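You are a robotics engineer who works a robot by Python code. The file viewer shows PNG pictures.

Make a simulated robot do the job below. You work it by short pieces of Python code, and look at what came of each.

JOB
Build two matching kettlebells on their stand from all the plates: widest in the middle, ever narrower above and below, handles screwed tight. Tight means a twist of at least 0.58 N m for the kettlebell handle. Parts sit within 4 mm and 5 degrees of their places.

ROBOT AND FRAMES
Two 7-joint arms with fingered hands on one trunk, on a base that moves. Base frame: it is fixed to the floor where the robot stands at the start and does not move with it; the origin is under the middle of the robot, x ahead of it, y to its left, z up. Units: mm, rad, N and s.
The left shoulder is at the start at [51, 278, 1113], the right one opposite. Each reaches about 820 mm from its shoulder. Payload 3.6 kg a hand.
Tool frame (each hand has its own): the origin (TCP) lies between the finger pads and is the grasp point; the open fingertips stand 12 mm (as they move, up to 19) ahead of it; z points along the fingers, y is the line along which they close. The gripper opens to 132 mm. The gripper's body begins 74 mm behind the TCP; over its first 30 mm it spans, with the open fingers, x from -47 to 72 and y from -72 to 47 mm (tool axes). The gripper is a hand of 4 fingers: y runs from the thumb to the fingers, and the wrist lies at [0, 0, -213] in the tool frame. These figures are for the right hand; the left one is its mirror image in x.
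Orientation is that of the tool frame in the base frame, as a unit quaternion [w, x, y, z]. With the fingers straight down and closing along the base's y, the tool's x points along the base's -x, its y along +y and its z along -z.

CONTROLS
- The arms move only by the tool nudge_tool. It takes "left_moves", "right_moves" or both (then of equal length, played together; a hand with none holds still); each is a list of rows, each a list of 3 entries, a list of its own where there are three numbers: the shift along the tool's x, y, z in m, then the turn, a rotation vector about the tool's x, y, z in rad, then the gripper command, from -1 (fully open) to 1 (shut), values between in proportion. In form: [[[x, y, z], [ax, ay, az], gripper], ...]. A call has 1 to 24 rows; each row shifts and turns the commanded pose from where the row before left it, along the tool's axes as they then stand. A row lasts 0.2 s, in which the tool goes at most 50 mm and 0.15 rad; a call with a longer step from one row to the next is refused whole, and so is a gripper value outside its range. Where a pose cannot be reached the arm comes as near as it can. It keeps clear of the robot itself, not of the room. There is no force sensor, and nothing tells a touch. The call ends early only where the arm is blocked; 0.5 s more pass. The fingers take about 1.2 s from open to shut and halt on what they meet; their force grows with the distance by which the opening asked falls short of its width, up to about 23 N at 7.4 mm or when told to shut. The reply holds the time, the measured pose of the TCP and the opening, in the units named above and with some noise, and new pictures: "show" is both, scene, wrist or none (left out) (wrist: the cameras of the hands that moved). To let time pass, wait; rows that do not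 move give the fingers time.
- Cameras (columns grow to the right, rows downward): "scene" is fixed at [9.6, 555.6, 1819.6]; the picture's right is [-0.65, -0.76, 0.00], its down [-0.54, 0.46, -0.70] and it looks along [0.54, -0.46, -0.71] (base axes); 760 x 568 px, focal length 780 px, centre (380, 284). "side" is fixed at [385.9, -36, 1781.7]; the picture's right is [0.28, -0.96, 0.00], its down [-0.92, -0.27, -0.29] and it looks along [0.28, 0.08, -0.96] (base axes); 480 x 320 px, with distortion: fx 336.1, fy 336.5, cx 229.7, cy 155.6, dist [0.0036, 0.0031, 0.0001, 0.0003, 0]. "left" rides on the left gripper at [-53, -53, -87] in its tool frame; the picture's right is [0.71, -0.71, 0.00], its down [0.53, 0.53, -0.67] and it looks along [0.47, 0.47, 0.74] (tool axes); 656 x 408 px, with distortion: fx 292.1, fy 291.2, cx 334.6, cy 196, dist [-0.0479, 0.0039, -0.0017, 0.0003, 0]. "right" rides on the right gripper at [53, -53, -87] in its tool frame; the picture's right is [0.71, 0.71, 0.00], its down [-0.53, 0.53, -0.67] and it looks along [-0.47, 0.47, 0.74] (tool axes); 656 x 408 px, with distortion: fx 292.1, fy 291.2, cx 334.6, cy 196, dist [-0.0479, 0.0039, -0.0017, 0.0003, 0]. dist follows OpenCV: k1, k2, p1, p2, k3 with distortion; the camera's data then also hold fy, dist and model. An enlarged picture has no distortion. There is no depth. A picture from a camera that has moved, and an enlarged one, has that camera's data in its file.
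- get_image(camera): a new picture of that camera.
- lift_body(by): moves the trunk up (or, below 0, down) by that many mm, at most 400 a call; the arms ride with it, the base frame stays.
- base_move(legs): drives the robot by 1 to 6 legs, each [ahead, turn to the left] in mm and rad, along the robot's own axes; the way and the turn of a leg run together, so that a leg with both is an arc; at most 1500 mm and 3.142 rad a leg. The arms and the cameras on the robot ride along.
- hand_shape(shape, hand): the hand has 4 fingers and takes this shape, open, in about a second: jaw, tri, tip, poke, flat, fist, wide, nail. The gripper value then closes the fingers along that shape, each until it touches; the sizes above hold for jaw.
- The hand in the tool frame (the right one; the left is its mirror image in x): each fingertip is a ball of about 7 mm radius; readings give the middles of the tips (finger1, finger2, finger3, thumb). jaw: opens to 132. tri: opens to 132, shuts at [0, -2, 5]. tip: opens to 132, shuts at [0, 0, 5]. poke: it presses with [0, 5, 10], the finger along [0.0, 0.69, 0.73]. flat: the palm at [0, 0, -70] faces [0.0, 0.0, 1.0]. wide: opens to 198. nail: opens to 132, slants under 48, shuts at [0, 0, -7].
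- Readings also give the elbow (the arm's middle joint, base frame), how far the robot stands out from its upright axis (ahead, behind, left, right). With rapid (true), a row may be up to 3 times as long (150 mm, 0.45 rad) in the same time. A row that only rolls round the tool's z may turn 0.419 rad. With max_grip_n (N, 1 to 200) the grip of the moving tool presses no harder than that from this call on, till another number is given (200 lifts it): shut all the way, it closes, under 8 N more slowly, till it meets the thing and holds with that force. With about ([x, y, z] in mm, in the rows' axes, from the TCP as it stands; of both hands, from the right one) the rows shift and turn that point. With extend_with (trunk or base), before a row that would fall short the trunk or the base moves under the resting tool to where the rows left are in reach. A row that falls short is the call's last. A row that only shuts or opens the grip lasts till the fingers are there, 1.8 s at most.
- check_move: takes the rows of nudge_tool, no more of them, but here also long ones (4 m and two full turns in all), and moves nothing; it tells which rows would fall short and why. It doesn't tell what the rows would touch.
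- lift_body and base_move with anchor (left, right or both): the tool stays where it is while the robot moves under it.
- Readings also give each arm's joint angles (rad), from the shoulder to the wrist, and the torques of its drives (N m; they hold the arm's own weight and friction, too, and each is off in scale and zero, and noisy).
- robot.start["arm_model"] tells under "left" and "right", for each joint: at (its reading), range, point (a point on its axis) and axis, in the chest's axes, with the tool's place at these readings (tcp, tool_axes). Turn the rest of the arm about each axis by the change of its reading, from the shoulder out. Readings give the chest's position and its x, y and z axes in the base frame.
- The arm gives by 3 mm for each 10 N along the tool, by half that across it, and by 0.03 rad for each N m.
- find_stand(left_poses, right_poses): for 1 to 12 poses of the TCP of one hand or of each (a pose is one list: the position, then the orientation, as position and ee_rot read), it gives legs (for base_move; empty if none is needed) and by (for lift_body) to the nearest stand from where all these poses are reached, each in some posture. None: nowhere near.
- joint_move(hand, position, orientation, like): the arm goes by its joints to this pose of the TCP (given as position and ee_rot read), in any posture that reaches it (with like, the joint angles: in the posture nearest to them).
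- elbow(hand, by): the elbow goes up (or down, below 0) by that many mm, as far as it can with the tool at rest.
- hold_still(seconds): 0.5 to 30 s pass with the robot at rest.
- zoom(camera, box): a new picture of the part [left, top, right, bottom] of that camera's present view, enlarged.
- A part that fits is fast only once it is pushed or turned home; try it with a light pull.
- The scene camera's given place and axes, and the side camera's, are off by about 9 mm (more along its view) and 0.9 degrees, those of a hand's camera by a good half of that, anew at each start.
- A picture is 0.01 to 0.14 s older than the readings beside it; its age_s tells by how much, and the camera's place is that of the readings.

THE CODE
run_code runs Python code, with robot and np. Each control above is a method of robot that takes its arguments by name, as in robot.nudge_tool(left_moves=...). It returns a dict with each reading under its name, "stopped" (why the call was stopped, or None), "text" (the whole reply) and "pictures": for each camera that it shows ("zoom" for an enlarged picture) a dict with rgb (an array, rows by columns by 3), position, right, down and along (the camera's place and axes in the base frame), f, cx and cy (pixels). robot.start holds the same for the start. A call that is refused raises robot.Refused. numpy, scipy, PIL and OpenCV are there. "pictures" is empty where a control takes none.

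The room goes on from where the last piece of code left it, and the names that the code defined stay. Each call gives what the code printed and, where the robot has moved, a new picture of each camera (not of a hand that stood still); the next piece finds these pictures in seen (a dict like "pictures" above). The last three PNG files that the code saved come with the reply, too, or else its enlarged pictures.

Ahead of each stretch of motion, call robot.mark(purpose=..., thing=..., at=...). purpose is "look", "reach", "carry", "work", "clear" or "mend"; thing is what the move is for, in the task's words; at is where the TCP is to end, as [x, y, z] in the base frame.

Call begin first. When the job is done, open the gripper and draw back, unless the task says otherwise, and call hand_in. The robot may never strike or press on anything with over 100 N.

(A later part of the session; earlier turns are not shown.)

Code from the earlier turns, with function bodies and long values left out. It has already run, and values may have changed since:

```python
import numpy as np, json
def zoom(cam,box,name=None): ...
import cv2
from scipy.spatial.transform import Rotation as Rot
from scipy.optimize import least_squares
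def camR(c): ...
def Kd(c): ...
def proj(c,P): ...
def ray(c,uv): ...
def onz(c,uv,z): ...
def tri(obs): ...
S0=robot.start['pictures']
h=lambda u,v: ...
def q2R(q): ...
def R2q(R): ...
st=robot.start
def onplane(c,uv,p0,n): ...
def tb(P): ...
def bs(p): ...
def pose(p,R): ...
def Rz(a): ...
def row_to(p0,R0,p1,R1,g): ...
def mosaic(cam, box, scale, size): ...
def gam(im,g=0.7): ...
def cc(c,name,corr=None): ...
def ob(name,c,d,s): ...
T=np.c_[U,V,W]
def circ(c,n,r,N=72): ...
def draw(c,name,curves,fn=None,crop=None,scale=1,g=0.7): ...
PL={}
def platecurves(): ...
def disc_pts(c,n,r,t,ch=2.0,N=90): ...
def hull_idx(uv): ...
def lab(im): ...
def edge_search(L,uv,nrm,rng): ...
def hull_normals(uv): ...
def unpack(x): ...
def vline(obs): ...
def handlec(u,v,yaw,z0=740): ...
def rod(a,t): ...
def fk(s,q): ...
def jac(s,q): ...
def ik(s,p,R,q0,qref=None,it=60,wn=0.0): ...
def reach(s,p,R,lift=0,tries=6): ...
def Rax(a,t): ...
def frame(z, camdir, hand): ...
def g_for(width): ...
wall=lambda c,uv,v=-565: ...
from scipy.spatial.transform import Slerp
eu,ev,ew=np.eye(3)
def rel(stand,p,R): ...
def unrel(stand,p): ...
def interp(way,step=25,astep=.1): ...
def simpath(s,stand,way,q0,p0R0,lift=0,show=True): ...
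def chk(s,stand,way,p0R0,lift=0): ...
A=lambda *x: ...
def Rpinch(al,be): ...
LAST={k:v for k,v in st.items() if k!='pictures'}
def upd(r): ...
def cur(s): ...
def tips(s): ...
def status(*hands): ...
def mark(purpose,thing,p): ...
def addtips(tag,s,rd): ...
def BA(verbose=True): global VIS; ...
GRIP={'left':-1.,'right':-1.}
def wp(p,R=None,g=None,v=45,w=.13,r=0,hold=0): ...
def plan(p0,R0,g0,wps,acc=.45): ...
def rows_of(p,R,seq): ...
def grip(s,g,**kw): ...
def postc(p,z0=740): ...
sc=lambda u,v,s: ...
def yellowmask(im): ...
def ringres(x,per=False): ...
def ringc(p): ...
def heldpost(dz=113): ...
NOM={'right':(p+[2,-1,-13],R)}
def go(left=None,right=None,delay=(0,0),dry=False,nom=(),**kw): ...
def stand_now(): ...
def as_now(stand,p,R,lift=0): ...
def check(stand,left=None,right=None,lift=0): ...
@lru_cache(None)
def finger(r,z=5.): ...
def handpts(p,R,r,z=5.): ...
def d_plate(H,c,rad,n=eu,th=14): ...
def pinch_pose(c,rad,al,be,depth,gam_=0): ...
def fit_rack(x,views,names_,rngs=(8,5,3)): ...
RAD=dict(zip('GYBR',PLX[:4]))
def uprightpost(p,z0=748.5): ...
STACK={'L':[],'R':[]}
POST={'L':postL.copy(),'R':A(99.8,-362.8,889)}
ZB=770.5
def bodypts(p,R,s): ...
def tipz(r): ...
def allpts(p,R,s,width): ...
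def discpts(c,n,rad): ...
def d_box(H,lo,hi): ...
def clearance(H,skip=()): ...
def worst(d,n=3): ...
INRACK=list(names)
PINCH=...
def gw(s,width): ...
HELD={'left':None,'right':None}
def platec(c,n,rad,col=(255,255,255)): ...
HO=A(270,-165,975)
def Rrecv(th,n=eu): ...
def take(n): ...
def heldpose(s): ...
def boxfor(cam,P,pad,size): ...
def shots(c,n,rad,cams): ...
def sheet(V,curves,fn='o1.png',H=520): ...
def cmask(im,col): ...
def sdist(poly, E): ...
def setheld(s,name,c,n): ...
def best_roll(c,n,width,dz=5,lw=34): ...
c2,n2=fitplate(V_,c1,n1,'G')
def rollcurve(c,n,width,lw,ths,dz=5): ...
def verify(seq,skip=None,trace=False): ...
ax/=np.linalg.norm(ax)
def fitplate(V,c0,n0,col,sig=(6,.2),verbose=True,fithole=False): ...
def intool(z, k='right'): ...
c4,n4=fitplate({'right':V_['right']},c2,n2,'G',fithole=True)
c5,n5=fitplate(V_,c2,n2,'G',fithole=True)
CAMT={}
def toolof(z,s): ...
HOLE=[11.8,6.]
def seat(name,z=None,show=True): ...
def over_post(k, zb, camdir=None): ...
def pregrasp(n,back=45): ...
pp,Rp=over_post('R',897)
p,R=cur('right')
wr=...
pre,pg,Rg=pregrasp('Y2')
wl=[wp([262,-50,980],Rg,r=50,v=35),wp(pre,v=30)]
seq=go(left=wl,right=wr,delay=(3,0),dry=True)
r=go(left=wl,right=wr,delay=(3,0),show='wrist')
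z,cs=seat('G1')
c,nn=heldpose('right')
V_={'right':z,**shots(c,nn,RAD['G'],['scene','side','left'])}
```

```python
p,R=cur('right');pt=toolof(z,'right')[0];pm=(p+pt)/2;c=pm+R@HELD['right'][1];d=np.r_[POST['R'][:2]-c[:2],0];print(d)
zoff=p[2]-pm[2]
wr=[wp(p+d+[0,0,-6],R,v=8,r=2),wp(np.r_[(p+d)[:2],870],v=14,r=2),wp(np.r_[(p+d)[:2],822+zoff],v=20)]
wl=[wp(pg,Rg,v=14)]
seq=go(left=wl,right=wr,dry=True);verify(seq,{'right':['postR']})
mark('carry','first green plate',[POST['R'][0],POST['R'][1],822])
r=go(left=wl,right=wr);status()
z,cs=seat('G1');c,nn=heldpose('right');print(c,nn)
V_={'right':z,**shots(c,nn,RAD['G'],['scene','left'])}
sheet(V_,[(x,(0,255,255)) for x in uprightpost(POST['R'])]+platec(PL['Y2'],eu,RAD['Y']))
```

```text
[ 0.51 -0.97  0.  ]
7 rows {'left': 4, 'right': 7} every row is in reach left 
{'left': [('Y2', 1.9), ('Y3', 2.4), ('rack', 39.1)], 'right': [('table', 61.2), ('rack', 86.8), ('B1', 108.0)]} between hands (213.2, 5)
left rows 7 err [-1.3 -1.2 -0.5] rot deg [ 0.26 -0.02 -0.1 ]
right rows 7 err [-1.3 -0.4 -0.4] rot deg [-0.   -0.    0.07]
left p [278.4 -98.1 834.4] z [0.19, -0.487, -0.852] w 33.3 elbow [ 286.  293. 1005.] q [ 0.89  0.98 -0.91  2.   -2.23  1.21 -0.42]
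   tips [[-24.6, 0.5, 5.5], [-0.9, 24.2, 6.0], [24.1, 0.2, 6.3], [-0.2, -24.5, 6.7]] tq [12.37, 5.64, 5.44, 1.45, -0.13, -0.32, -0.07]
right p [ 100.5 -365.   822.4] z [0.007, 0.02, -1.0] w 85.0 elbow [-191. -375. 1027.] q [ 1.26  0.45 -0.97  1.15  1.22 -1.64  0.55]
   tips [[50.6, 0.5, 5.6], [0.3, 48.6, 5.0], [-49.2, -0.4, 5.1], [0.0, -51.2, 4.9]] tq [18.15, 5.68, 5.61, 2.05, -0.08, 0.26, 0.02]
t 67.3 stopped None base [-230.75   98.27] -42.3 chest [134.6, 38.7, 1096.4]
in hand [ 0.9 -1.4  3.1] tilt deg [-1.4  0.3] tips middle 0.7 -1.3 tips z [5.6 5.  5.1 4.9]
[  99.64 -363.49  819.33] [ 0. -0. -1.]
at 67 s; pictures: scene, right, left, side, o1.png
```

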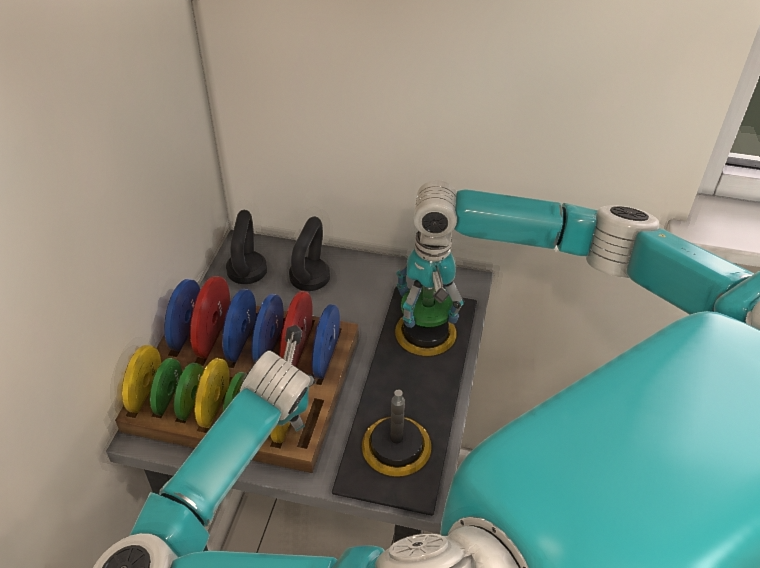

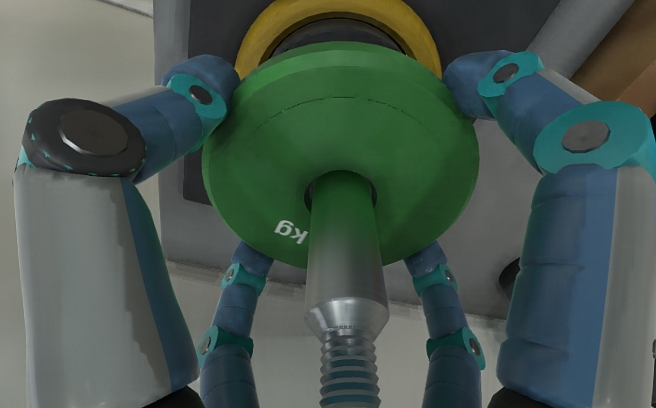

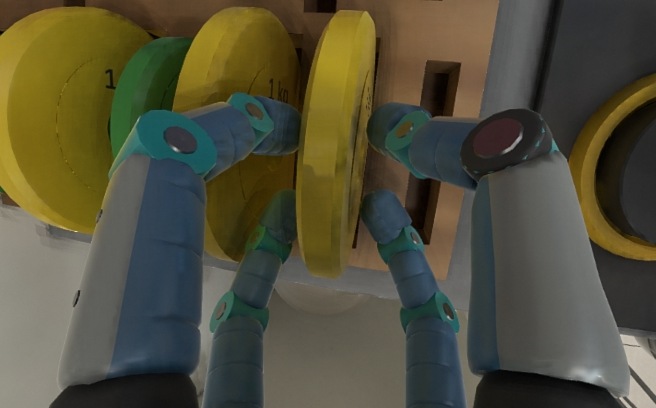

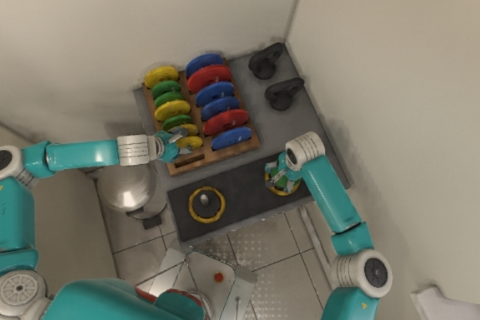

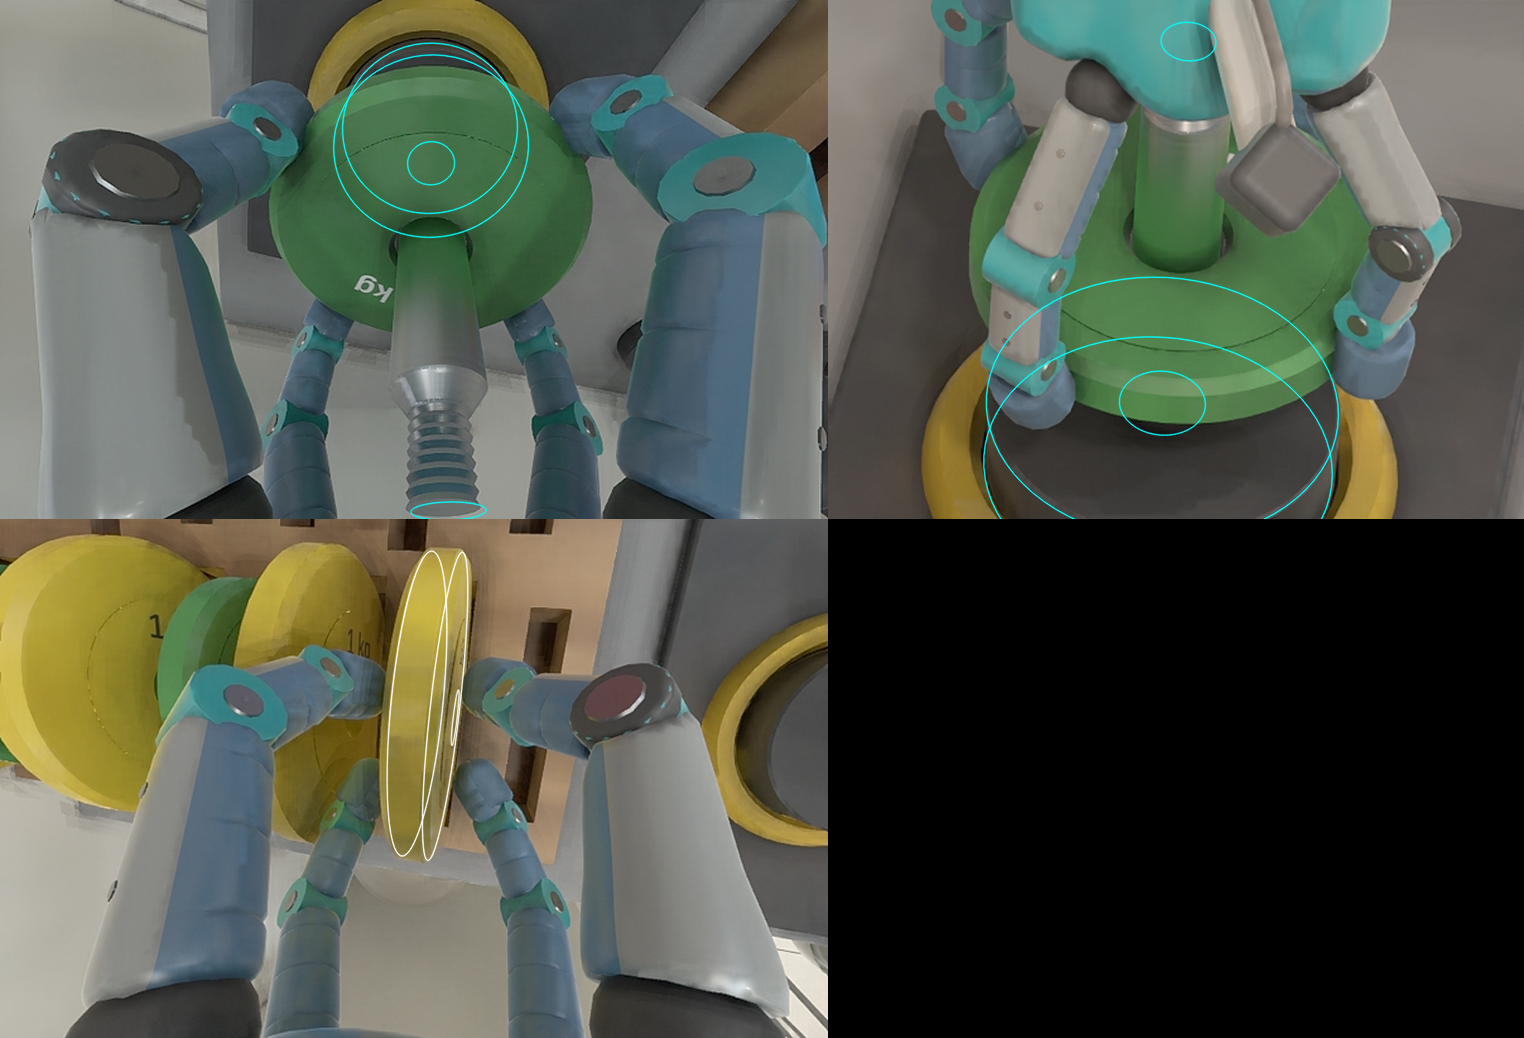

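```python
def grip2(gl,gr,**kw):
    r=upd(robot.nudge_tool(left_moves=[[[0,0,0],[0,0,0],float(gl)]],right_moves=[[[0,0,0],[0,0,0],float(gr)]],**kw));GRIP['left'],GRIP['right']=float(gl),float(gr);return r
def placed(k): STACK[k].append(HELD['right'][0]);HELD['right']=None
def ropen(n): return gw('right',2*RAD[n[0]]+15)
def lift_path(n):
    p,R=cur('left');c,nn=heldpose('left');rad=RAD[n[0]]
    tops=[PL[m][2]+RAD[m[0]] for m in INRACK if abs(PL[m][1]-c[1])<100] or [780]
    zc=max(tops)+rad+12;pH=HO-R@HELD['left'][1];up=min(zc,HO[2]-10)-c[2]
    return [wp(p+[0,0,33],R,v=15,r=5),wp(p+[0,0,max(up,60)],r=35,v=38),wp(pH,v=40)],pH
def back_path(k,n,th):
    p,R=cur('right')
    return [wp([p[0],p[1],925],R,ropen(n),r=25),wp(HO-eu*68,Rrecv(th))]
mark('clear','first green plate',[100,-363,925])
grip2(1,ropen('Y2'));placed('R');take('Y2');status()
wl,pH=lift_path('Y2');wr=back_path('R','Y2',109)
seq=go(left=wl,right=wr,dry=True);ok=verify(seq,{'left':['rack','table']})
```

```text
left p [278.2 -96.7 833.4] z [0.178, -0.488, -0.855] w 20.8 elbow [ 286.  293. 1005.] q [ 0.89  0.98 -0.91  2.   -2.22  1.2  -0.42]
   tips [[-16.1, 0.0, 4.3], [0.1, 16.6, 3.8], [17.4, 0.3, 5.8], [-0.5, -15.1, 4.2]] tq [13.18, 6.7, 6.12, 0.61, -0.82, -0.01, -0.16]
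right p [ 100.6 -365.2  822.1] z [0.007, 0.02, -1.0] w 126.7 elbow [-191. -375. 1027.] q [ 1.26  0.45 -0.97  1.15  1.22 -1.64  0.55]
   tips [[69.8, 0.3, 6.2], [-0.4, 69.6, 4.7], [-68.8, 0.9, 4.7], [0.0, -69.6, 5.4]] tq [14.7, 4.57, 3.58, 1.3, -0.13, 0.29, 0.03]
t 69.5 stopped None base [-230.75   98.27] -42.3 chest [133.1, 37.0, 1096.5]
17 rows {'left': 9, 'right': 17} every row is in reach left 
{'left': [('Y3', 9.6), ('R2', 21.8), ('B1', 29.7)], 'right': [('postR', 15.4), ('stackR', 35.9), ('postL', 45.9)]} between hands (17.6, 15)
at 70 s; pictures: scene, right, left, side
```

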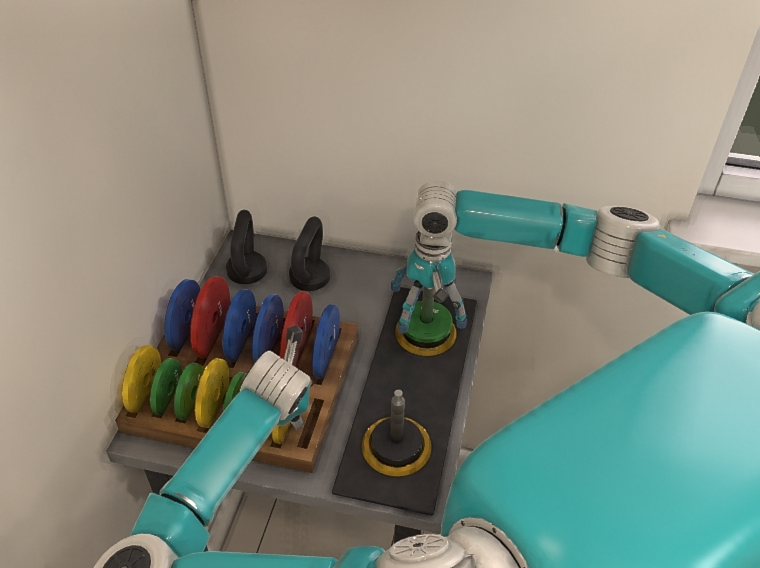

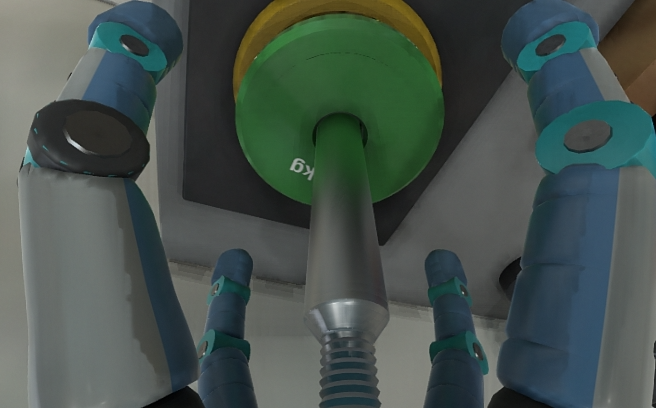

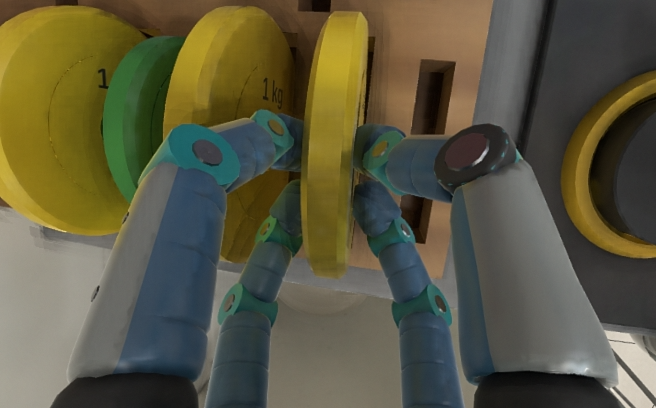

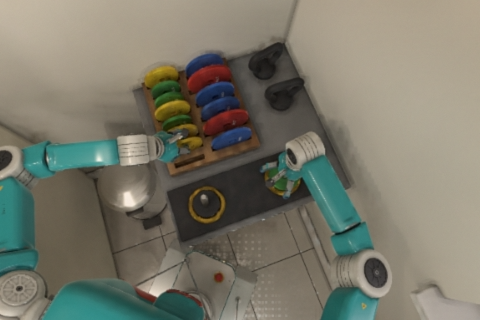

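```python
def lift_path(n):
    p,R=cur('left');c,nn=heldpose('left');rad=RAD[n[0]]
    tops=[PL[m][2]+RAD[m[0]] for m in INRACK if abs(PL[m][1]-c[1])<100] or [780]
    zc=max(tops)+rad+18;pH=HO+[0,0,6]-R@HELD['left'][1];up=min(zc,HO[2]-4)-c[2]
    return [wp(p+[0,0,33],R,v=11,r=5),wp(p+[0,0,max(up,60)],r=30,v=28),wp(pH,v=34)],pH
def measure_left(n):
    c,nn=heldpose('left');V=shots(c,nn,RAD[n[0]],['left','right','scene','side'])
    c1,n1=fitplate(V,c-[0,0,5],nn,n[0]);sheet(V,platec(c1,n1,RAD[n[0]]),H=440);setheld('left',n,c1,n1)
    tp=tips('left')-c1;print('left tips along normal',tp@n1,'from rim',RAD[n[0]]-np.linalg.norm(tp-np.outer(tp@n1,n1),axis=1))
    ths=list(range(92,126,2));cv=rollcurve(c1,n1,2*RAD[n[0]]-6,30,ths);th=ths[int(np.argmax(cv))];print('roll',th,max(cv))
    return c1,n1,th
wl,pH=lift_path('Y2')
seq=go(left=wl,right=wr,dry=True);ok=verify(seq,{'left':['rack','table']});assert ok>3
mark('carry','yellow plate',pH)
go(left=wl,right=wr);status();c1,n1,th=measure_left('Y2')
```

```text
17 rows {'left': 11, 'right': 17} every row is in reach left 
{'left': [('Y3', 9.5), ('R2', 21.8), ('B1', 29.7)], 'right': [('postR', 15.4), ('stackR', 35.9), ('postL', 45.9)]} between hands (20.6, 15)
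left rows 17 err [-0.   1.2  0.3] rot deg [-0.02 -0.55  0.14]
right rows 17 err [-0.7  0.   0.2] rot deg [-0.13  0.06 -0.01]
left p [ 267.5 -154.6 1015.1] z [0.188, -0.488, -0.853] w 20.4 elbow [ 300.  210. 1097.] q [ 1.32  0.89 -0.8   1.86 -1.91  1.51 -0.41]
   tips [[-14.7, 0.3, 4.1], [0.1, 16.6, 3.8], [16.3, -0.2, 5.2], [-0.5, -15.1, 4.2]] tq [19.47, 5.07, 9.12, 0.48, -0.9, -1.26, -0.09]
right p [ 201.3 -165.   975.2] z [1.0, -0.0, -0.001] w 126.7 elbow [-247. -292.  867.] q [ 0.73  0.21 -0.87  1.9  -0.23 -0.73  1.28]
   tips [[69.8, 0.3, 6.2], [-0.4, 69.6, 4.7], [-68.8, 0.9, 4.7], [0.0, -69.6, 5.4]] tq [9.99, 0.44, 2.71, 3.58, -0.34, 0.64, 0.08]
t 73.5 stopped None base [-230.75   98.27] -42.3 chest [134.4, 38.7, 1097.3]
fit [ 270.3 -162.2  983. ] [0.996, 0.049, 0.08] shift [0.  1.6 6.7] [] {'left': (417, 549, 0), 'right': (263, 554, 92), 'scene': (9, 172, 0), 'side': (48, 241, 0)}
left tips along normal [ 11.08  12.18 -10.92  -9.75] from rim [20.99 26.53 30.14 22.22]
roll 110 -1.4
at 74 s; pictures: scene, right, left, side, o1.png
```

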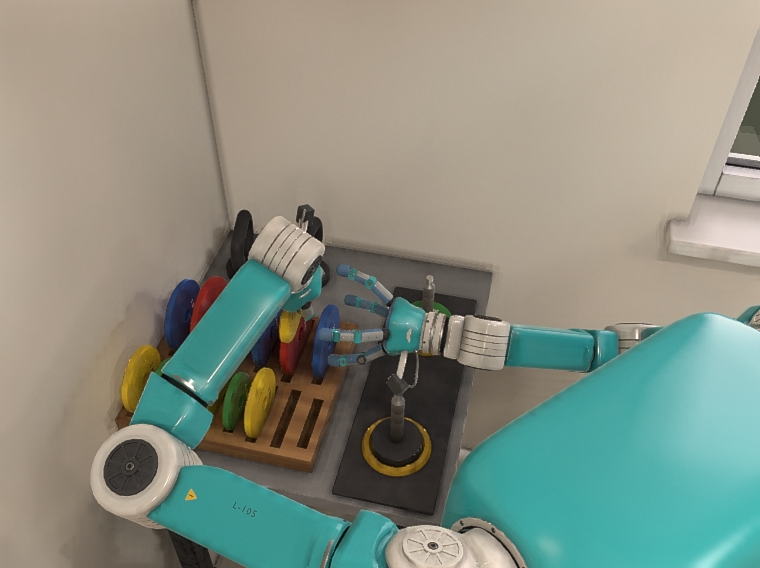

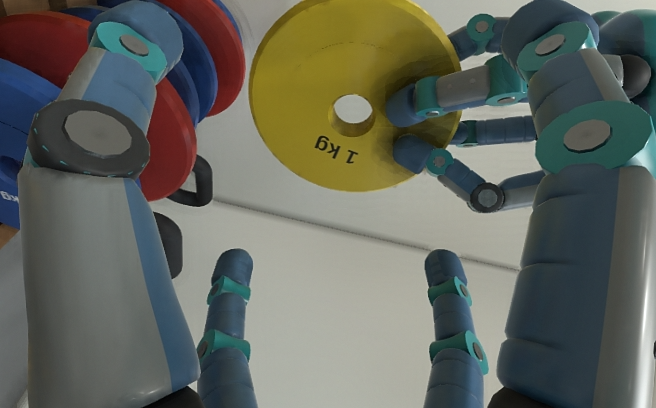

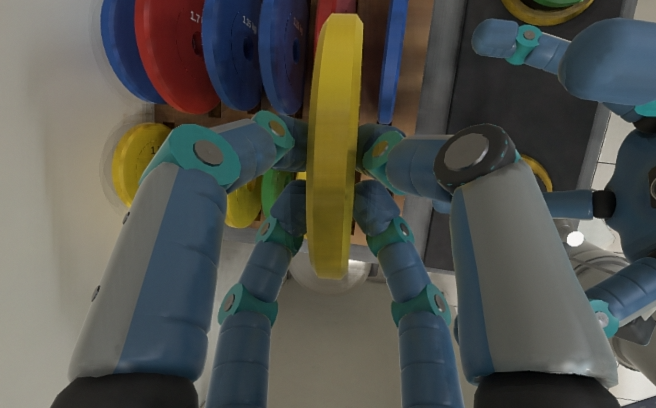

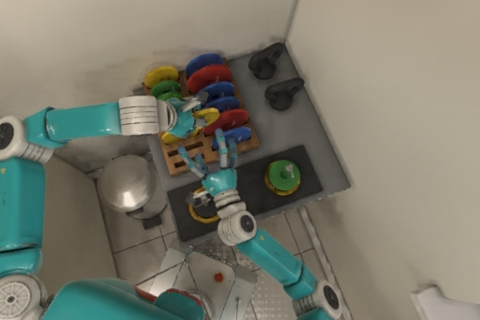

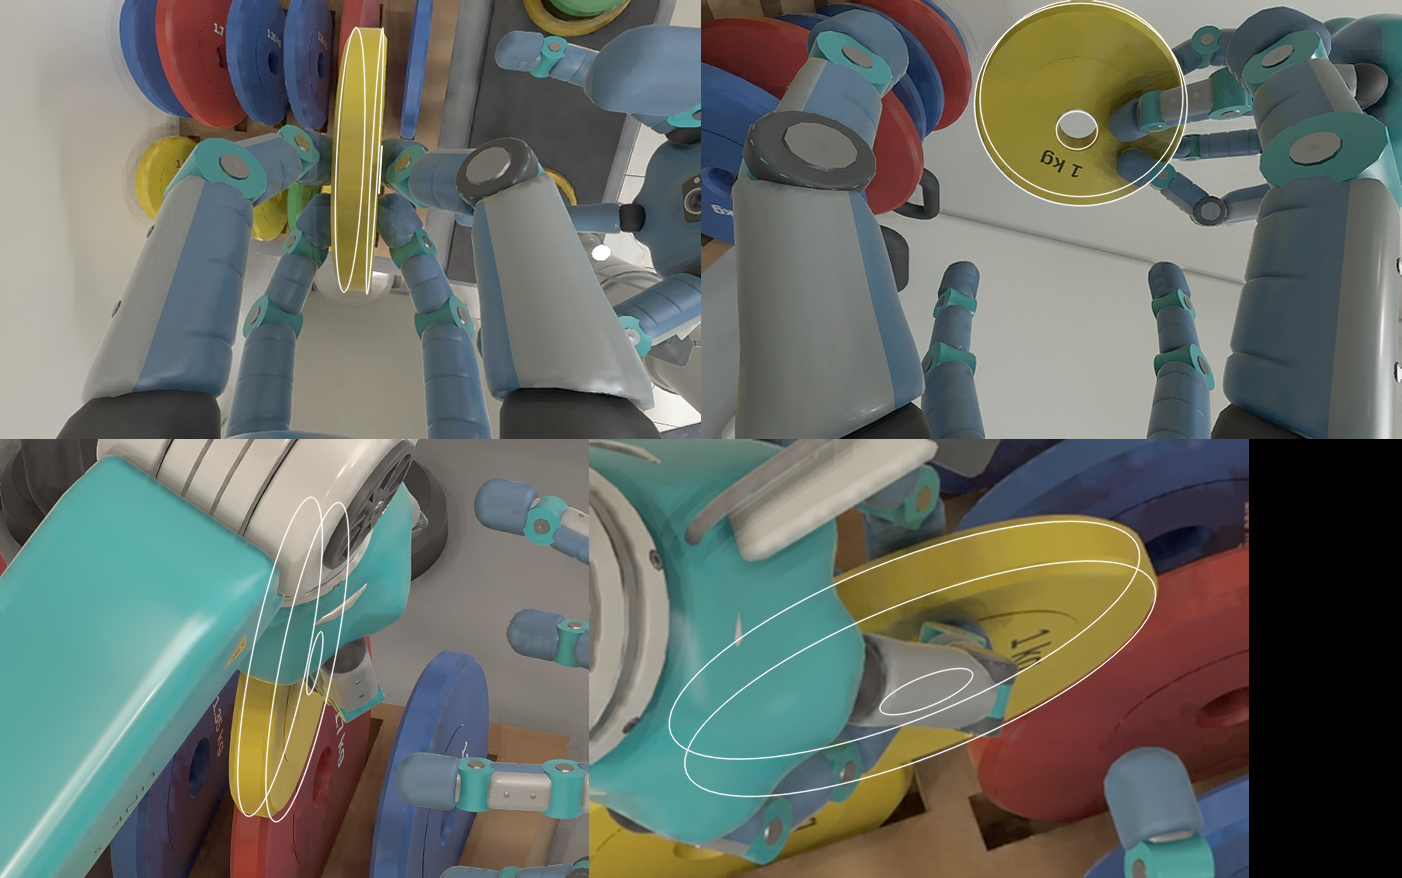

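```python
def receive(n,c1,n1,th,dz=6.,thing='plate'):
    z=robot.get_image(camera='right')['pictures']['right'];pt,Rt=toolof(z,'right');p,R=cur('right')
    NOM['right']=(.7*pt+.3*p,R)
    Rr=Rrecv(th,n1);pr=c1-n1*dz
    wr=[wp(pr-n1*38,Rr,r=10,v=30),wp(pr,v=16,hold=1)]
    seq=go(right=wr,nom=['right'],dry=True);ok=verify(seq);assert ok>.5
    mark('reach',thing,pr)
    go(right=wr,nom=['right'])
    z=zoom('right',[0,0,656,408]);p,R=toolof(z,'right');c2,n2=fitplate({'right':z},p+R@A(0,0,dz),R[:,2],n[0],verbose=False)
    d=R.T@(c2-p);print('before closing: plate in hand',d.round(1),np.degrees((R.T@n2)[:2]).round(1))
    if np.hypot(d[0],d[1])>5 or abs(d[2]-dz)>3.5: print('not closing');return False
    grip('right',1);status();HELD['right']=(n,d,R.T@n2);z,cs=seat(n)
    sheet({'right':z,'left':zoom('left',[0,0,656,408])},cs,H=440);return True
receive('Y2',c1,n1,th,thing='yellow plate')
```

```text
6 rows {'right': 6} every row is in reach right 
{'right': [('postL', 45.6), ('R2', 65.5), ('Y3', 72.6)]} between hands (3.0, 4)
right rows 6 err [ 0.6  0.2 -1.1] rot deg [ 0.15 -0.27  0.38]
before closing: plate in hand [-0.8 -0.   6.7] [0.6 0.7]
left p [ 267.6 -154.4 1014.9] z [0.189, -0.486, -0.853] w 19.9 elbow [ 300.  210. 1097.] q [ 1.32  0.89 -0.8   1.86 -1.91  1.51 -0.41]
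   tips [[-14.7, 0.3, 4.1], [0.1, 16.6, 3.8], [16.3, -0.2, 5.2], [0.0, -14.1, 5.0]] tq [20.23, 5.05, 9.24, 0.36, -0.95, -1.4, -0.08]
right p [ 264.9 -162.3  981.5] z [0.995, 0.055, 0.085] w 103.7 elbow [-205. -275.  882.] q [ 0.82  0.1  -0.81  1.59 -0.28 -0.47  1.3 ]
   tips [[58.0, 0.3, 6.0], [-0.6, 57.9, 4.9], [-59.3, -0.2, 6.6], [-0.3, -59.0, 5.6]] tq [11.26, -0.4, 2.32, 3.78, -0.23, 0.63, 0.1]
t 77.7 stopped None base [-230.75   98.27] -42.3 chest [134.5, 38.7, 1097.2]
in hand [-0.6 -0.1  6.8] tilt deg [0.2 0.5] tips middle -0.6 -0.6 tips z [6.  4.9 6.6 5.6]
at 78 s; pictures: scene, right, side, o1.png
```

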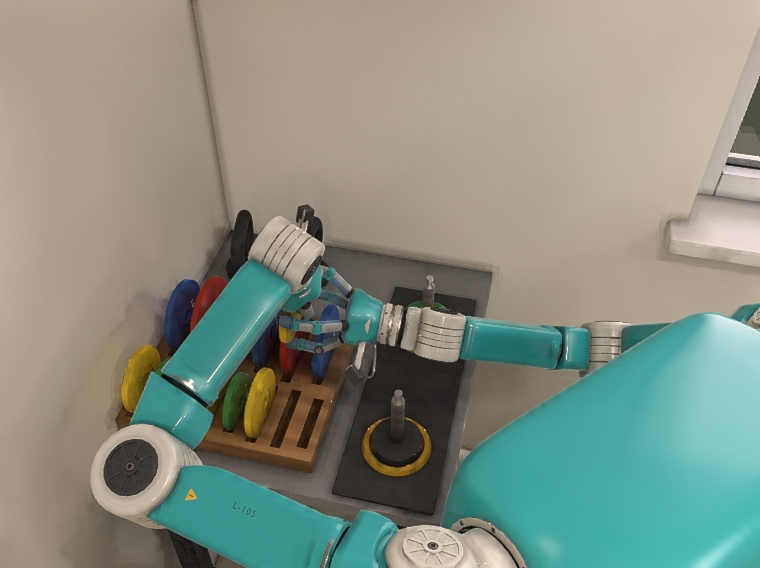

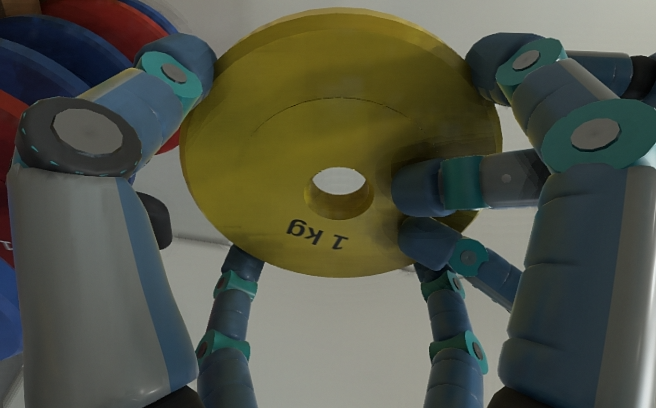

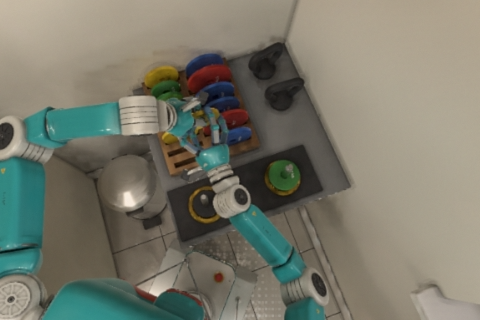

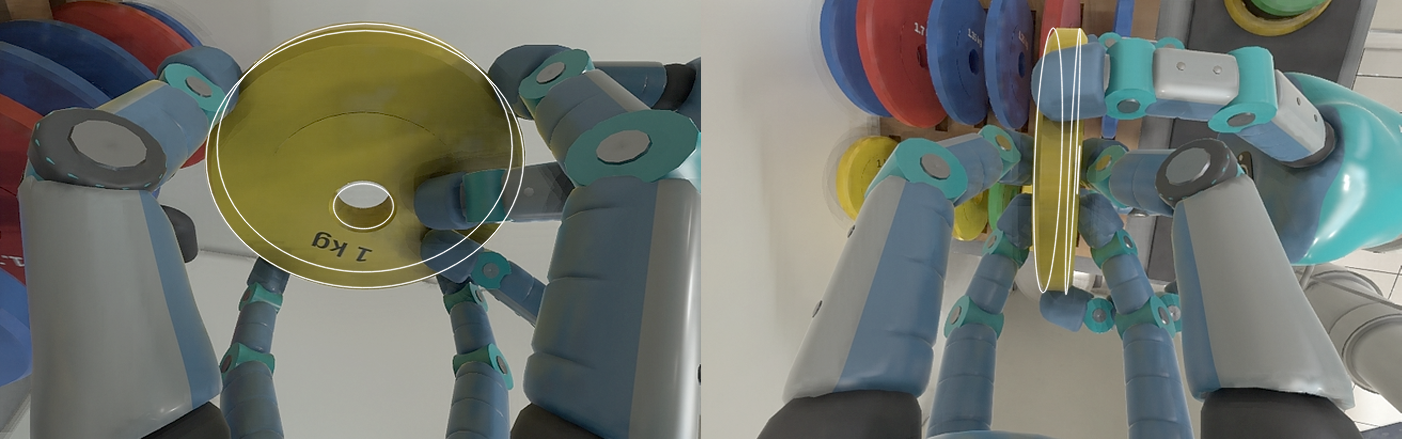

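```python
PINCH.update(B1=(35,3,28,8),R2=(35,0,30,6),B3=(35,0,28,8))
def swing(k,nxt,thing,run=True,lw=30):
    n=HELD['right'][0];c,nn=heldpose('right');p,R=cur('left');ax=R[:,2]-nn*(R[:,2]@nn);ax/=np.linalg.norm(ax)
    held=HELD['left'];HELD['left']=None
    wl=[wp(p,R,gw('left',lw),hold=1),wp(p-ax*38,R,v=18,r=8)]
    if nxt:
        pre,pg,Rg=pregrasp(nxt);top=p-ax*38-R[:,2]*38
        mid=pre-Rg[:,2]*50+[0,0,15]
        wl+=[wp(top,R,gw('left',35),v=30,r=0,hold=2),wp(mid,Rg,r=40,v=32),wp(pre,v=28)]
    else: wl+=[wp(p+[0,130,50],R,v=35)]
    pp,Rp=over_post(k,897);p,R=cur('right');Rm=Slerp([0,1],Rot.from_matrix([R,Rp]))(.5).as_matrix()
    via=A(190,-260,962) if k=='R' else A(190,-150,968)
    wr=[wp(via,Rm,r=60,v=40,w=.12),wp(pp+[0,0,18],Rp,r=12,v=40,w=.12),wp(pp,v=15)]
    seq=go(left=wl,right=wr,delay=(0,6),dry=True);ok=verify(seq,trace=True)
    if nxt: print('at the next pinch',worst(clearance(allpts(pg,Rg,'left',35))))
    if not run or ok<-3.5: HELD['left']=held;print('not run');return
    mark('carry',thing,pp)
    go(left=wl,right=wr,delay=(0,6));status()
    z,cs=seat(n);c,nn=heldpose('right');print('plate',c,nn)
    V={'right':z,**shots(c,nn,RAD[n[0]],['scene','left'])}
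    sheet(V,platec(c,nn,RAD[n[0]])+[(x,(0,255,255)) for x in uprightpost(POST[k])]+(platec(PL[nxt],eu,RAD[nxt[0]]) if nxt else []),H=440)
swing('R','B1','yellow plate',run=False)
```

```text
23 rows {'left': 18, 'right': 23} every row is in reach left 
{'left': [('B1', 10.3), ('R2', 18.0), ('Y3', 56.9)], 'right': [('postR', 19.3), ('postL', 53.1), ('B1', 54.1)]} between hands [-0.8, -0.8, 0.0, 1.5, 5.4, 21.2, 37.7, 43.3, 46.5, 50.9, 39.1, 22.5, 11.7, 6.3, 7.6, 16.3, 27.1, 42.2, 58.2, 75.9, 92.0, 101.6, 104.7]
at the next pinch [('B1', 3.3), ('R2', 4.9), ('Y3', 48.7)]
not run
at 78 s; pictures: scene, side
```

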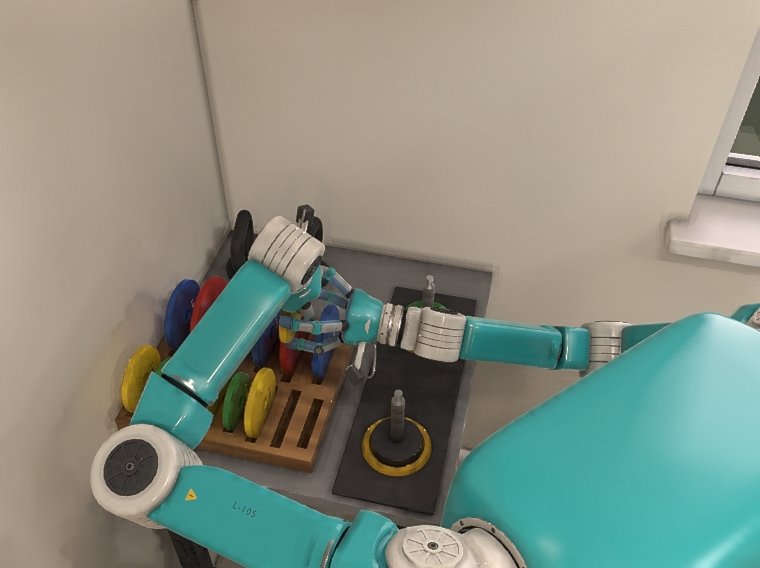

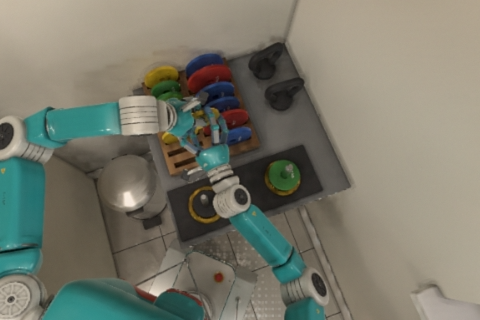

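```python
def swing(k,nxt,thing,run=True,lw=30):
    n=HELD['right'][0];c,nn=heldpose('right');p,R=cur('left');ax=R[:,2]-nn*(R[:,2]@nn);ax/=np.linalg.norm(ax)
    held=HELD['left'];HELD['left']=None
    wl=[wp(p,R,gw('left',lw),hold=1),wp(p-ax*38,R,v=18,r=8)]
    pp,Rp=over_post(k,897);pr_,Rr_=cur('right');Rm=Slerp([0,1],Rot.from_matrix([Rr_,Rp]))(.5).as_matrix()
    via=A(190,-260,962) if k=='R' else A(190,-150,968)
    wr=[wp(via,Rm,r=60,v=40,w=.125),wp(pp+[0,0,18],Rp,r=12,v=40,w=.125),wp(pp,v=15)]
    NR=len(plan(pr_,Rr_,1,wr))+6
    if nxt:
        pre,pg,Rg=pregrasp(nxt);top=p-ax*38-R[:,2]*38;mid=pre-Rg[:,2]*50+[0,0,15]
        wl+=[wp(top,R,gw('left',35),v=30),wp(mid,Rg,r=40,v=32),wp(pre,v=28)]
        wl[2]['hold']=max(0,NR-len(plan(p,R,1,wl)))
    else: wl+=[wp(p+[0,130,50],R,v=35)]
    seq=go(left=wl,right=wr,delay=(0,6),dry=True);ok=verify(seq,trace=True)
    if nxt: print('at the next pinch',worst(clearance(allpts(pg,Rg,'left',35))))
    if not run or ok<-3.5: HELD['left']=held;print('not run');return
    mark('carry',thing,pp)
    go(left=wl,right=wr,delay=(0,6));status()
    z,cs=seat(n);c,nn=heldpose('right');print('plate',c,nn)
    V={'right':z,**shots(c,nn,RAD[n[0]],['scene','left'])}
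    sheet(V,platec(c,nn,RAD[n[0]])+[(x,(0,255,255)) for x in uprightpost(POST[k])]+(platec(PL[nxt],eu,RAD[nxt[0]]) if nxt else []),H=440)
swing('R','B1','yellow plate')
```

```text
23 rows {'left': 23, 'right': 23} every row is in reach left 
{'left': [('B1', 10.3), ('R2', 18.0), ('Y3', 56.9)], 'right': [('postR', 19.3), ('postL', 53.1), ('B1', 54.1)]} between hands [-0.8, -0.8, 0.0, 1.5, 5.4, 21.2, 37.7, 43.3, 46.3, 53.5, 63.6, 74.9, 84.7, 96.1, 106.6, 106.4, 101.2, 99.4, 99.5, 102.1, 107.4, 107.5, 104.9]
at the next pinch [('B1', 3.3), ('R2', 4.9), ('Y3', 48.7)]
left rows 23 err [-1.2  0.7  0.2] rot deg [-0.22  0.06 -0.15]
right rows 23 err [-0.  -0.6 -1.7] rot deg [ 0.02  0.24 -0.02]
left p [ 251.1 -213.8  884.5] z [0.05, -0.576, -0.816] w 34.5 elbow [ 278.  193. 1018.] q [ 1.11  0.72 -0.9   1.69 -2.08  1.18 -0.51]
   tips [[-23.9, -0.4, 5.4], [0.5, 24.1, 4.7], [25.0, 0.2, 5.9], [-0.6, -24.2, 5.3]] tq [14.67, 4.39, 5.64, 1.73, -0.07, -0.44, -0.03]
right p [ 100.7 -362.7  909.1] z [-0.013, 0.001, -1.0] w 102.9 elbow [-187. -385. 1093.] q [ 1.46  0.53 -1.06  1.19  1.42 -1.71  0.62]
   tips [[58.0, 0.3, 6.0], [0.6, 58.5, 5.6], [-59.3, -0.2, 6.6], [-0.3, -59.0, 5.6]] tq [19.74, 7.04, 6.76, 1.01, -0.1, 0.22, 0.1]
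t 83.4 stopped None base [-230.75   98.27] -42.3 chest [133.8, 36.7, 1098.4]
in hand [-0.5 -0.8  7.7] tilt deg [-0.1  1. ] tips middle -0.6 -0.2 tips z [6.  5.6 6.6 5.6]
plate [  99.64 -362.73  901.39] [ 0.   -0.01 -1.  ]
at 83 s; pictures: scene, right, left, side, o1.png
```

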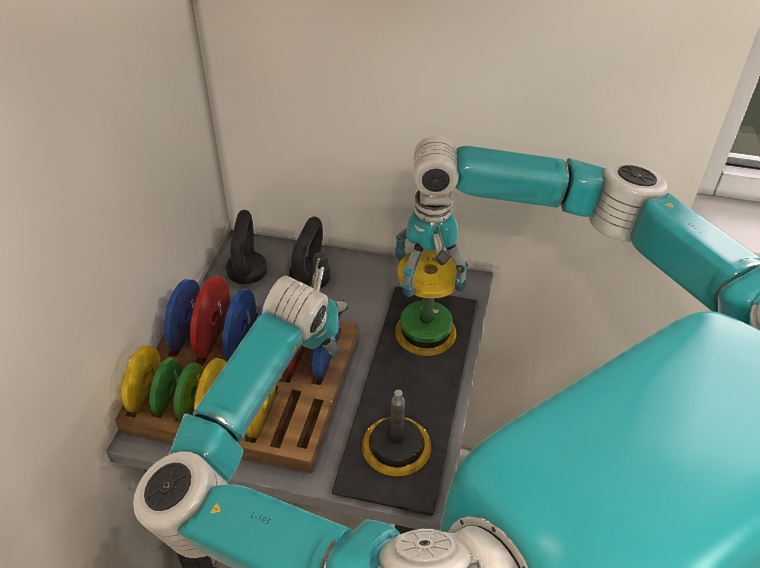

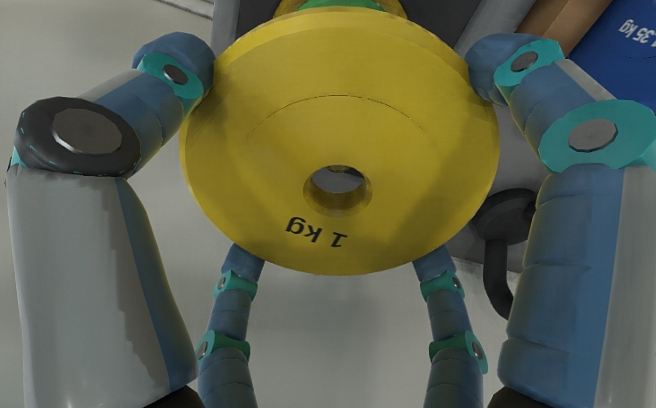

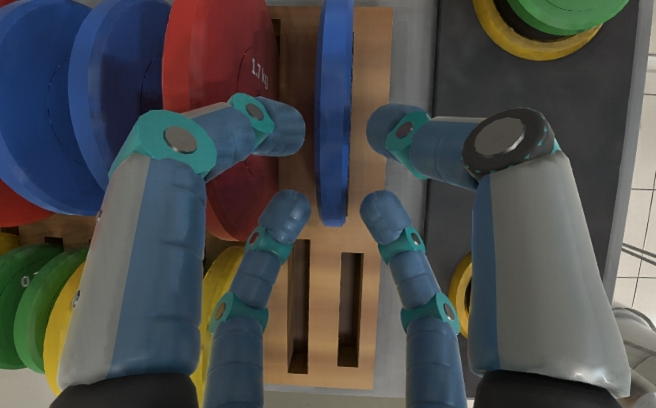

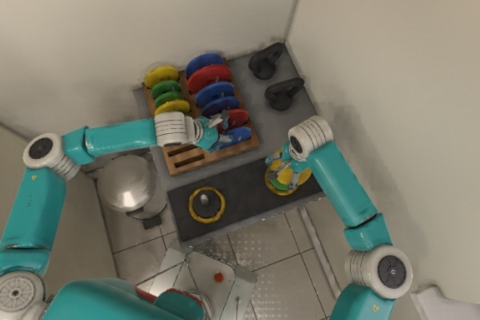

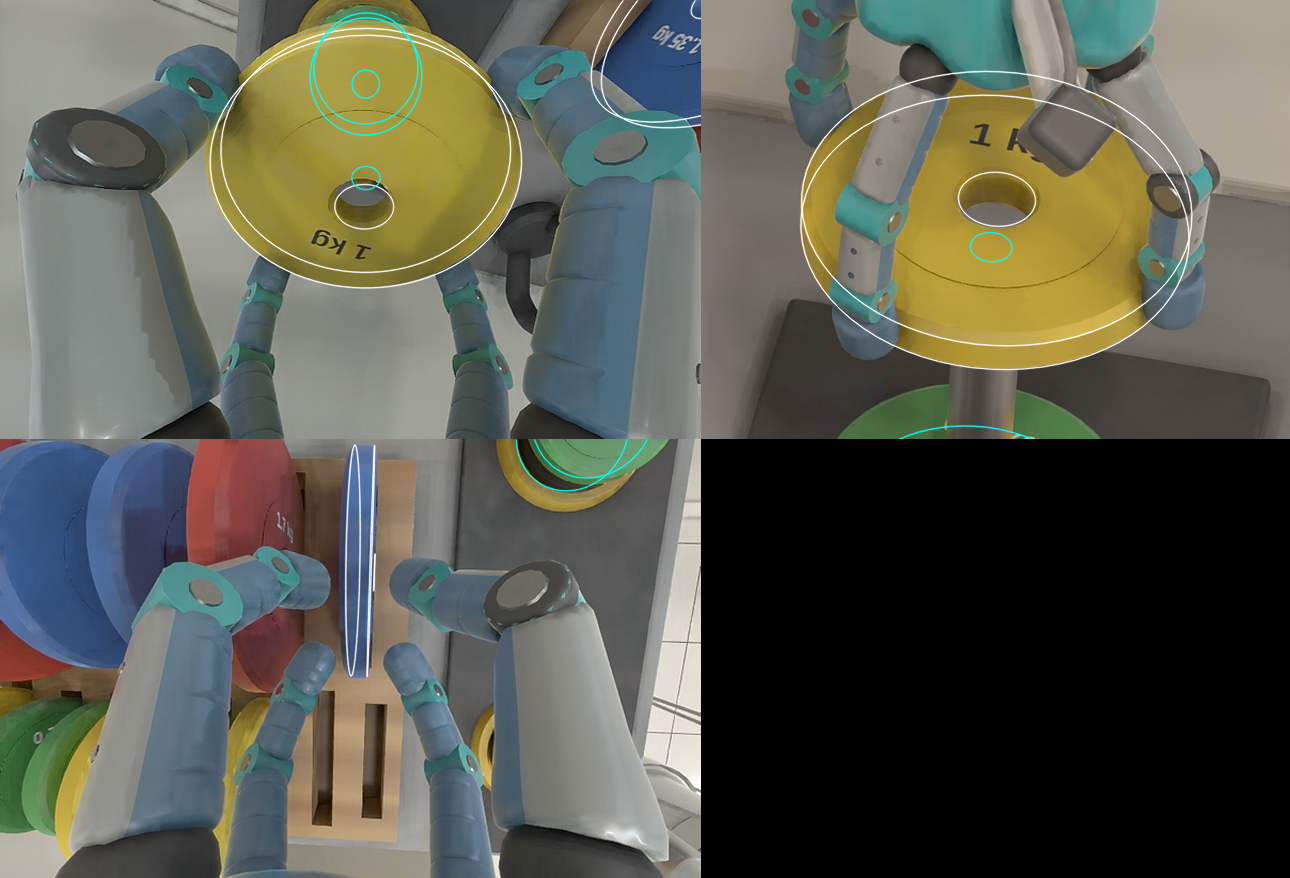

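```python
def thread(k,nxt,thing):
    n=HELD['right'][0];p,R=cur('right');pt=toolof(robot.get_image(camera='right')['pictures']['right'],'right')[0];pm=(p+pt)/2
    c=pm+R@HELD['right'][1];d=np.r_[POST[k][:2]-c[:2],0];zoff=p[2]-pm[2]
    zseat=ZB+14*len(STACK[k])+7+(pm-c)[2];zt=max(821.5,zseat-.5);print('shift',d,'TCP to',zt,'left to slide',zt-zseat)
    _,Rp=over_post(k,897);q=(p+d)[:2]
    wr=[wp(np.r_[q,p[2]-5],Rp,v=8,r=2),wp(np.r_[q,max(872,zt+zoff+6)],v=14,r=2),wp(np.r_[q,zt+zoff+5],v=22,r=2),wp(np.r_[q,zt+zoff],v=6)]
    wl=None
    if nxt:
        pre,pg,Rg=pregrasp(nxt);pl,Rl=cur('left');ptl=toolof(robot.get_image(camera='left')['pictures']['left'],'left')[0]
        NOM['left']=((pl+ptl)/2,Rl);wl=[wp(pre+(pg-pre)*.25,Rg,v=12,r=3),wp(pg,Rg,v=14)]
    seq=go(left=wl,right=wr,nom=['left'],dry=True);ok=verify(seq,{'right':['post'+k,'stack'+k]});assert ok>0
    mark('carry',thing,[POST[k][0],POST[k][1],zt])
    go(left=wl,right=wr,nom=['left']);status()
    z=zoom('right',[0,0,656,408]);old=HELD['right'][1].copy();z,cs=seat(n,z)
    good=abs(cur('right')[0][2]-zt-zoff)<4 and abs(HELD['right'][1][2]-old[2])<3
    V={'right':z,**shots(*heldpose('right'),RAD[n[0]],['scene','left'])}
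    sheet(V,(platec(PL[nxt],eu,RAD[nxt[0]]) if nxt else []),'o2.png',H=400);print('threaded',good);return good
CAMT['left']=(A(-53,-53,-87.2),CAMT['left'][1]);CAMT['right']=(A(53.2,-53.2,-87.3),CAMT['right'][1])
def release_and_fetch(k,nxt,thing,th=108):
    n=HELD['right'][0]
    mark('clear',thing[0],[POST[k][0],POST[k][1],925])
    grip2(1,ropen(max(n,nxt,key=lambda m:RAD[m[0]])));placed(k);take(nxt);print('left tips',LAST['left_fingertips'])
    wl,pH=lift_path(nxt);p,R=cur('right')
    wr=[wp([p[0],p[1],925],R,r=25),wp(HO-eu*68,Rrecv(th),ropen(nxt))]
    seq=go(left=wl,right=wr,dry=True);ok=verify(seq,{'left':['rack','table'],'right':['stack'+k]});assert ok>2
    mark('carry',thing[1],pH)
    go(left=wl,right=wr);status();return measure_left(nxt)
if thread('R','B1','yellow plate'): c1,n1,th=release_and_fetch('R','B1',('yellow plate','blue plate'))
```

```text
shift [ 1.48 -0.92  0.  ] TCP to 821.5 left to slide 22.28929311417062
7 rows {'left': 5, 'right': 7} every row is in reach left 
{'left': [('B1', 2.8), ('R2', 4.9), ('Y3', 48.7)], 'right': [('table', 58.0), ('rack', 76.1), ('B1', 99.2)]} between hands (92.0, 4)
left rows 7 err [-0.4 -2.5  0.7] rot deg [-0.11 -0.32 -0.02]
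right rows 7 err [-0.3 -0.2  0.7] rot deg [-0.34 -0.12 -0.09]
left p [ 252.7 -242.8  848.2] z [0.057, -0.574, -0.817] w 34.5 elbow [267. 173. 996.] q [ 1.1   0.62 -0.95  1.55 -2.13  1.1  -0.55]
   tips [[-23.9, -0.4, 5.4], [0.5, 24.1, 4.7], [25.0, 0.2, 5.9], [-0.6, -24.2, 5.3]] tq [15.47, 4.06, 5.48, 1.94, -0.02, -0.41, -0.08]
right p [ 101.9 -363.8  821.9] z [-0.013, 0.003, -1.0] w 102.9 elbow [-187. -382. 1049.] q [ 1.35  0.48 -1.14  1.14  1.35 -1.57  0.59]
   tips [[58.0, 0.3, 6.0], [0.6, 58.5, 5.6], [-59.3, -0.2, 6.6], [-0.3, -59.0, 5.6]] tq [20.29, 5.49, 6.59, 0.61, -0.27, 0.35, -0.02]
t 85.3 stopped None base [-230.75   98.27] -42.3 chest [133.9, 38.3, 1096.4]
in hand [-0.6 -0.7  8.4] tilt deg [-0.4  1.3] tips middle -0.6 -0.2 tips z [6.  5.6 6.6 5.6]
threaded True
left tips [[-16.3, -0.1, 4.3], [0.5, 15.6, 4.3], [16.6, 0.3, 5.3], [-0.3, -13.3, 4.1]]
17 rows {'left': 12, 'right': 17} every row is in reach left 
{'left': [('R2', 10.5), ('Y3', 59.3), ('B3', 63.7)], 'right': [('postR', 16.9), ('postL', 47.2), ('table', 69.0)]} between hands (30.1, 15)
left rows 17 err [1.  1.5 1.2] rot deg [0.26 0.02 0.25]
right rows 17 err [ 0.5 -0.2 -2.1] rot deg [-0.01 -0.13  0.09]
left p [ 270.1 -158.  1022.3] z [0.055, -0.567, -0.822] w 20.5 elbow [ 302.  228. 1089.] q [ 1.26  0.92 -0.73  1.82 -1.8   1.4  -0.52]
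   tips [[-16.3, -0.1, 4.3], [0.5, 15.6, 4.3], [16.6, 0.3, 5.3], [-0.3, -13.3, 4.1]] tq [21.7, 5.65, 10.69, 0.65, -0.6, -2.05, -0.09]
right p [ 202.5 -165.2  972.9] z [1.0, 0.002, 0.002] w 144.4 elbow [-240. -321.  890.] q [ 0.81  0.29 -0.96  1.9  -0.29 -0.75  1.49]
   tips [[77.5, 0.1, 1.6], [-0.5, 78.6, 2.3], [-77.3, 0.2, 2.0], [0.3, -77.7, 1.9]] tq [10.75, 1.19, 3.31, 3.0, -0.49, 0.53, 0.11]
t 92.0 stopped None base [-230.75   98.27] -42.3 chest [134.6, 39.5, 1097.3]
fit [ 271.3 -163.1  983. ] [1.0, 0.013, 0.014] shift [0.3 0.2 5.8] [] {'left': (171, 673, 0), 'right': (376, 632, 102), 'scene': (28, 226, 0), 'side': (162, 455, 0)}
left tips along normal [ 11.01  10.26 -11.89  -9.63] from rim [20.73 31.87 33.75 22.48]
roll 108 1.7
at 92 s; pictures: scene, right, left, side, o2.png, o1.png
```

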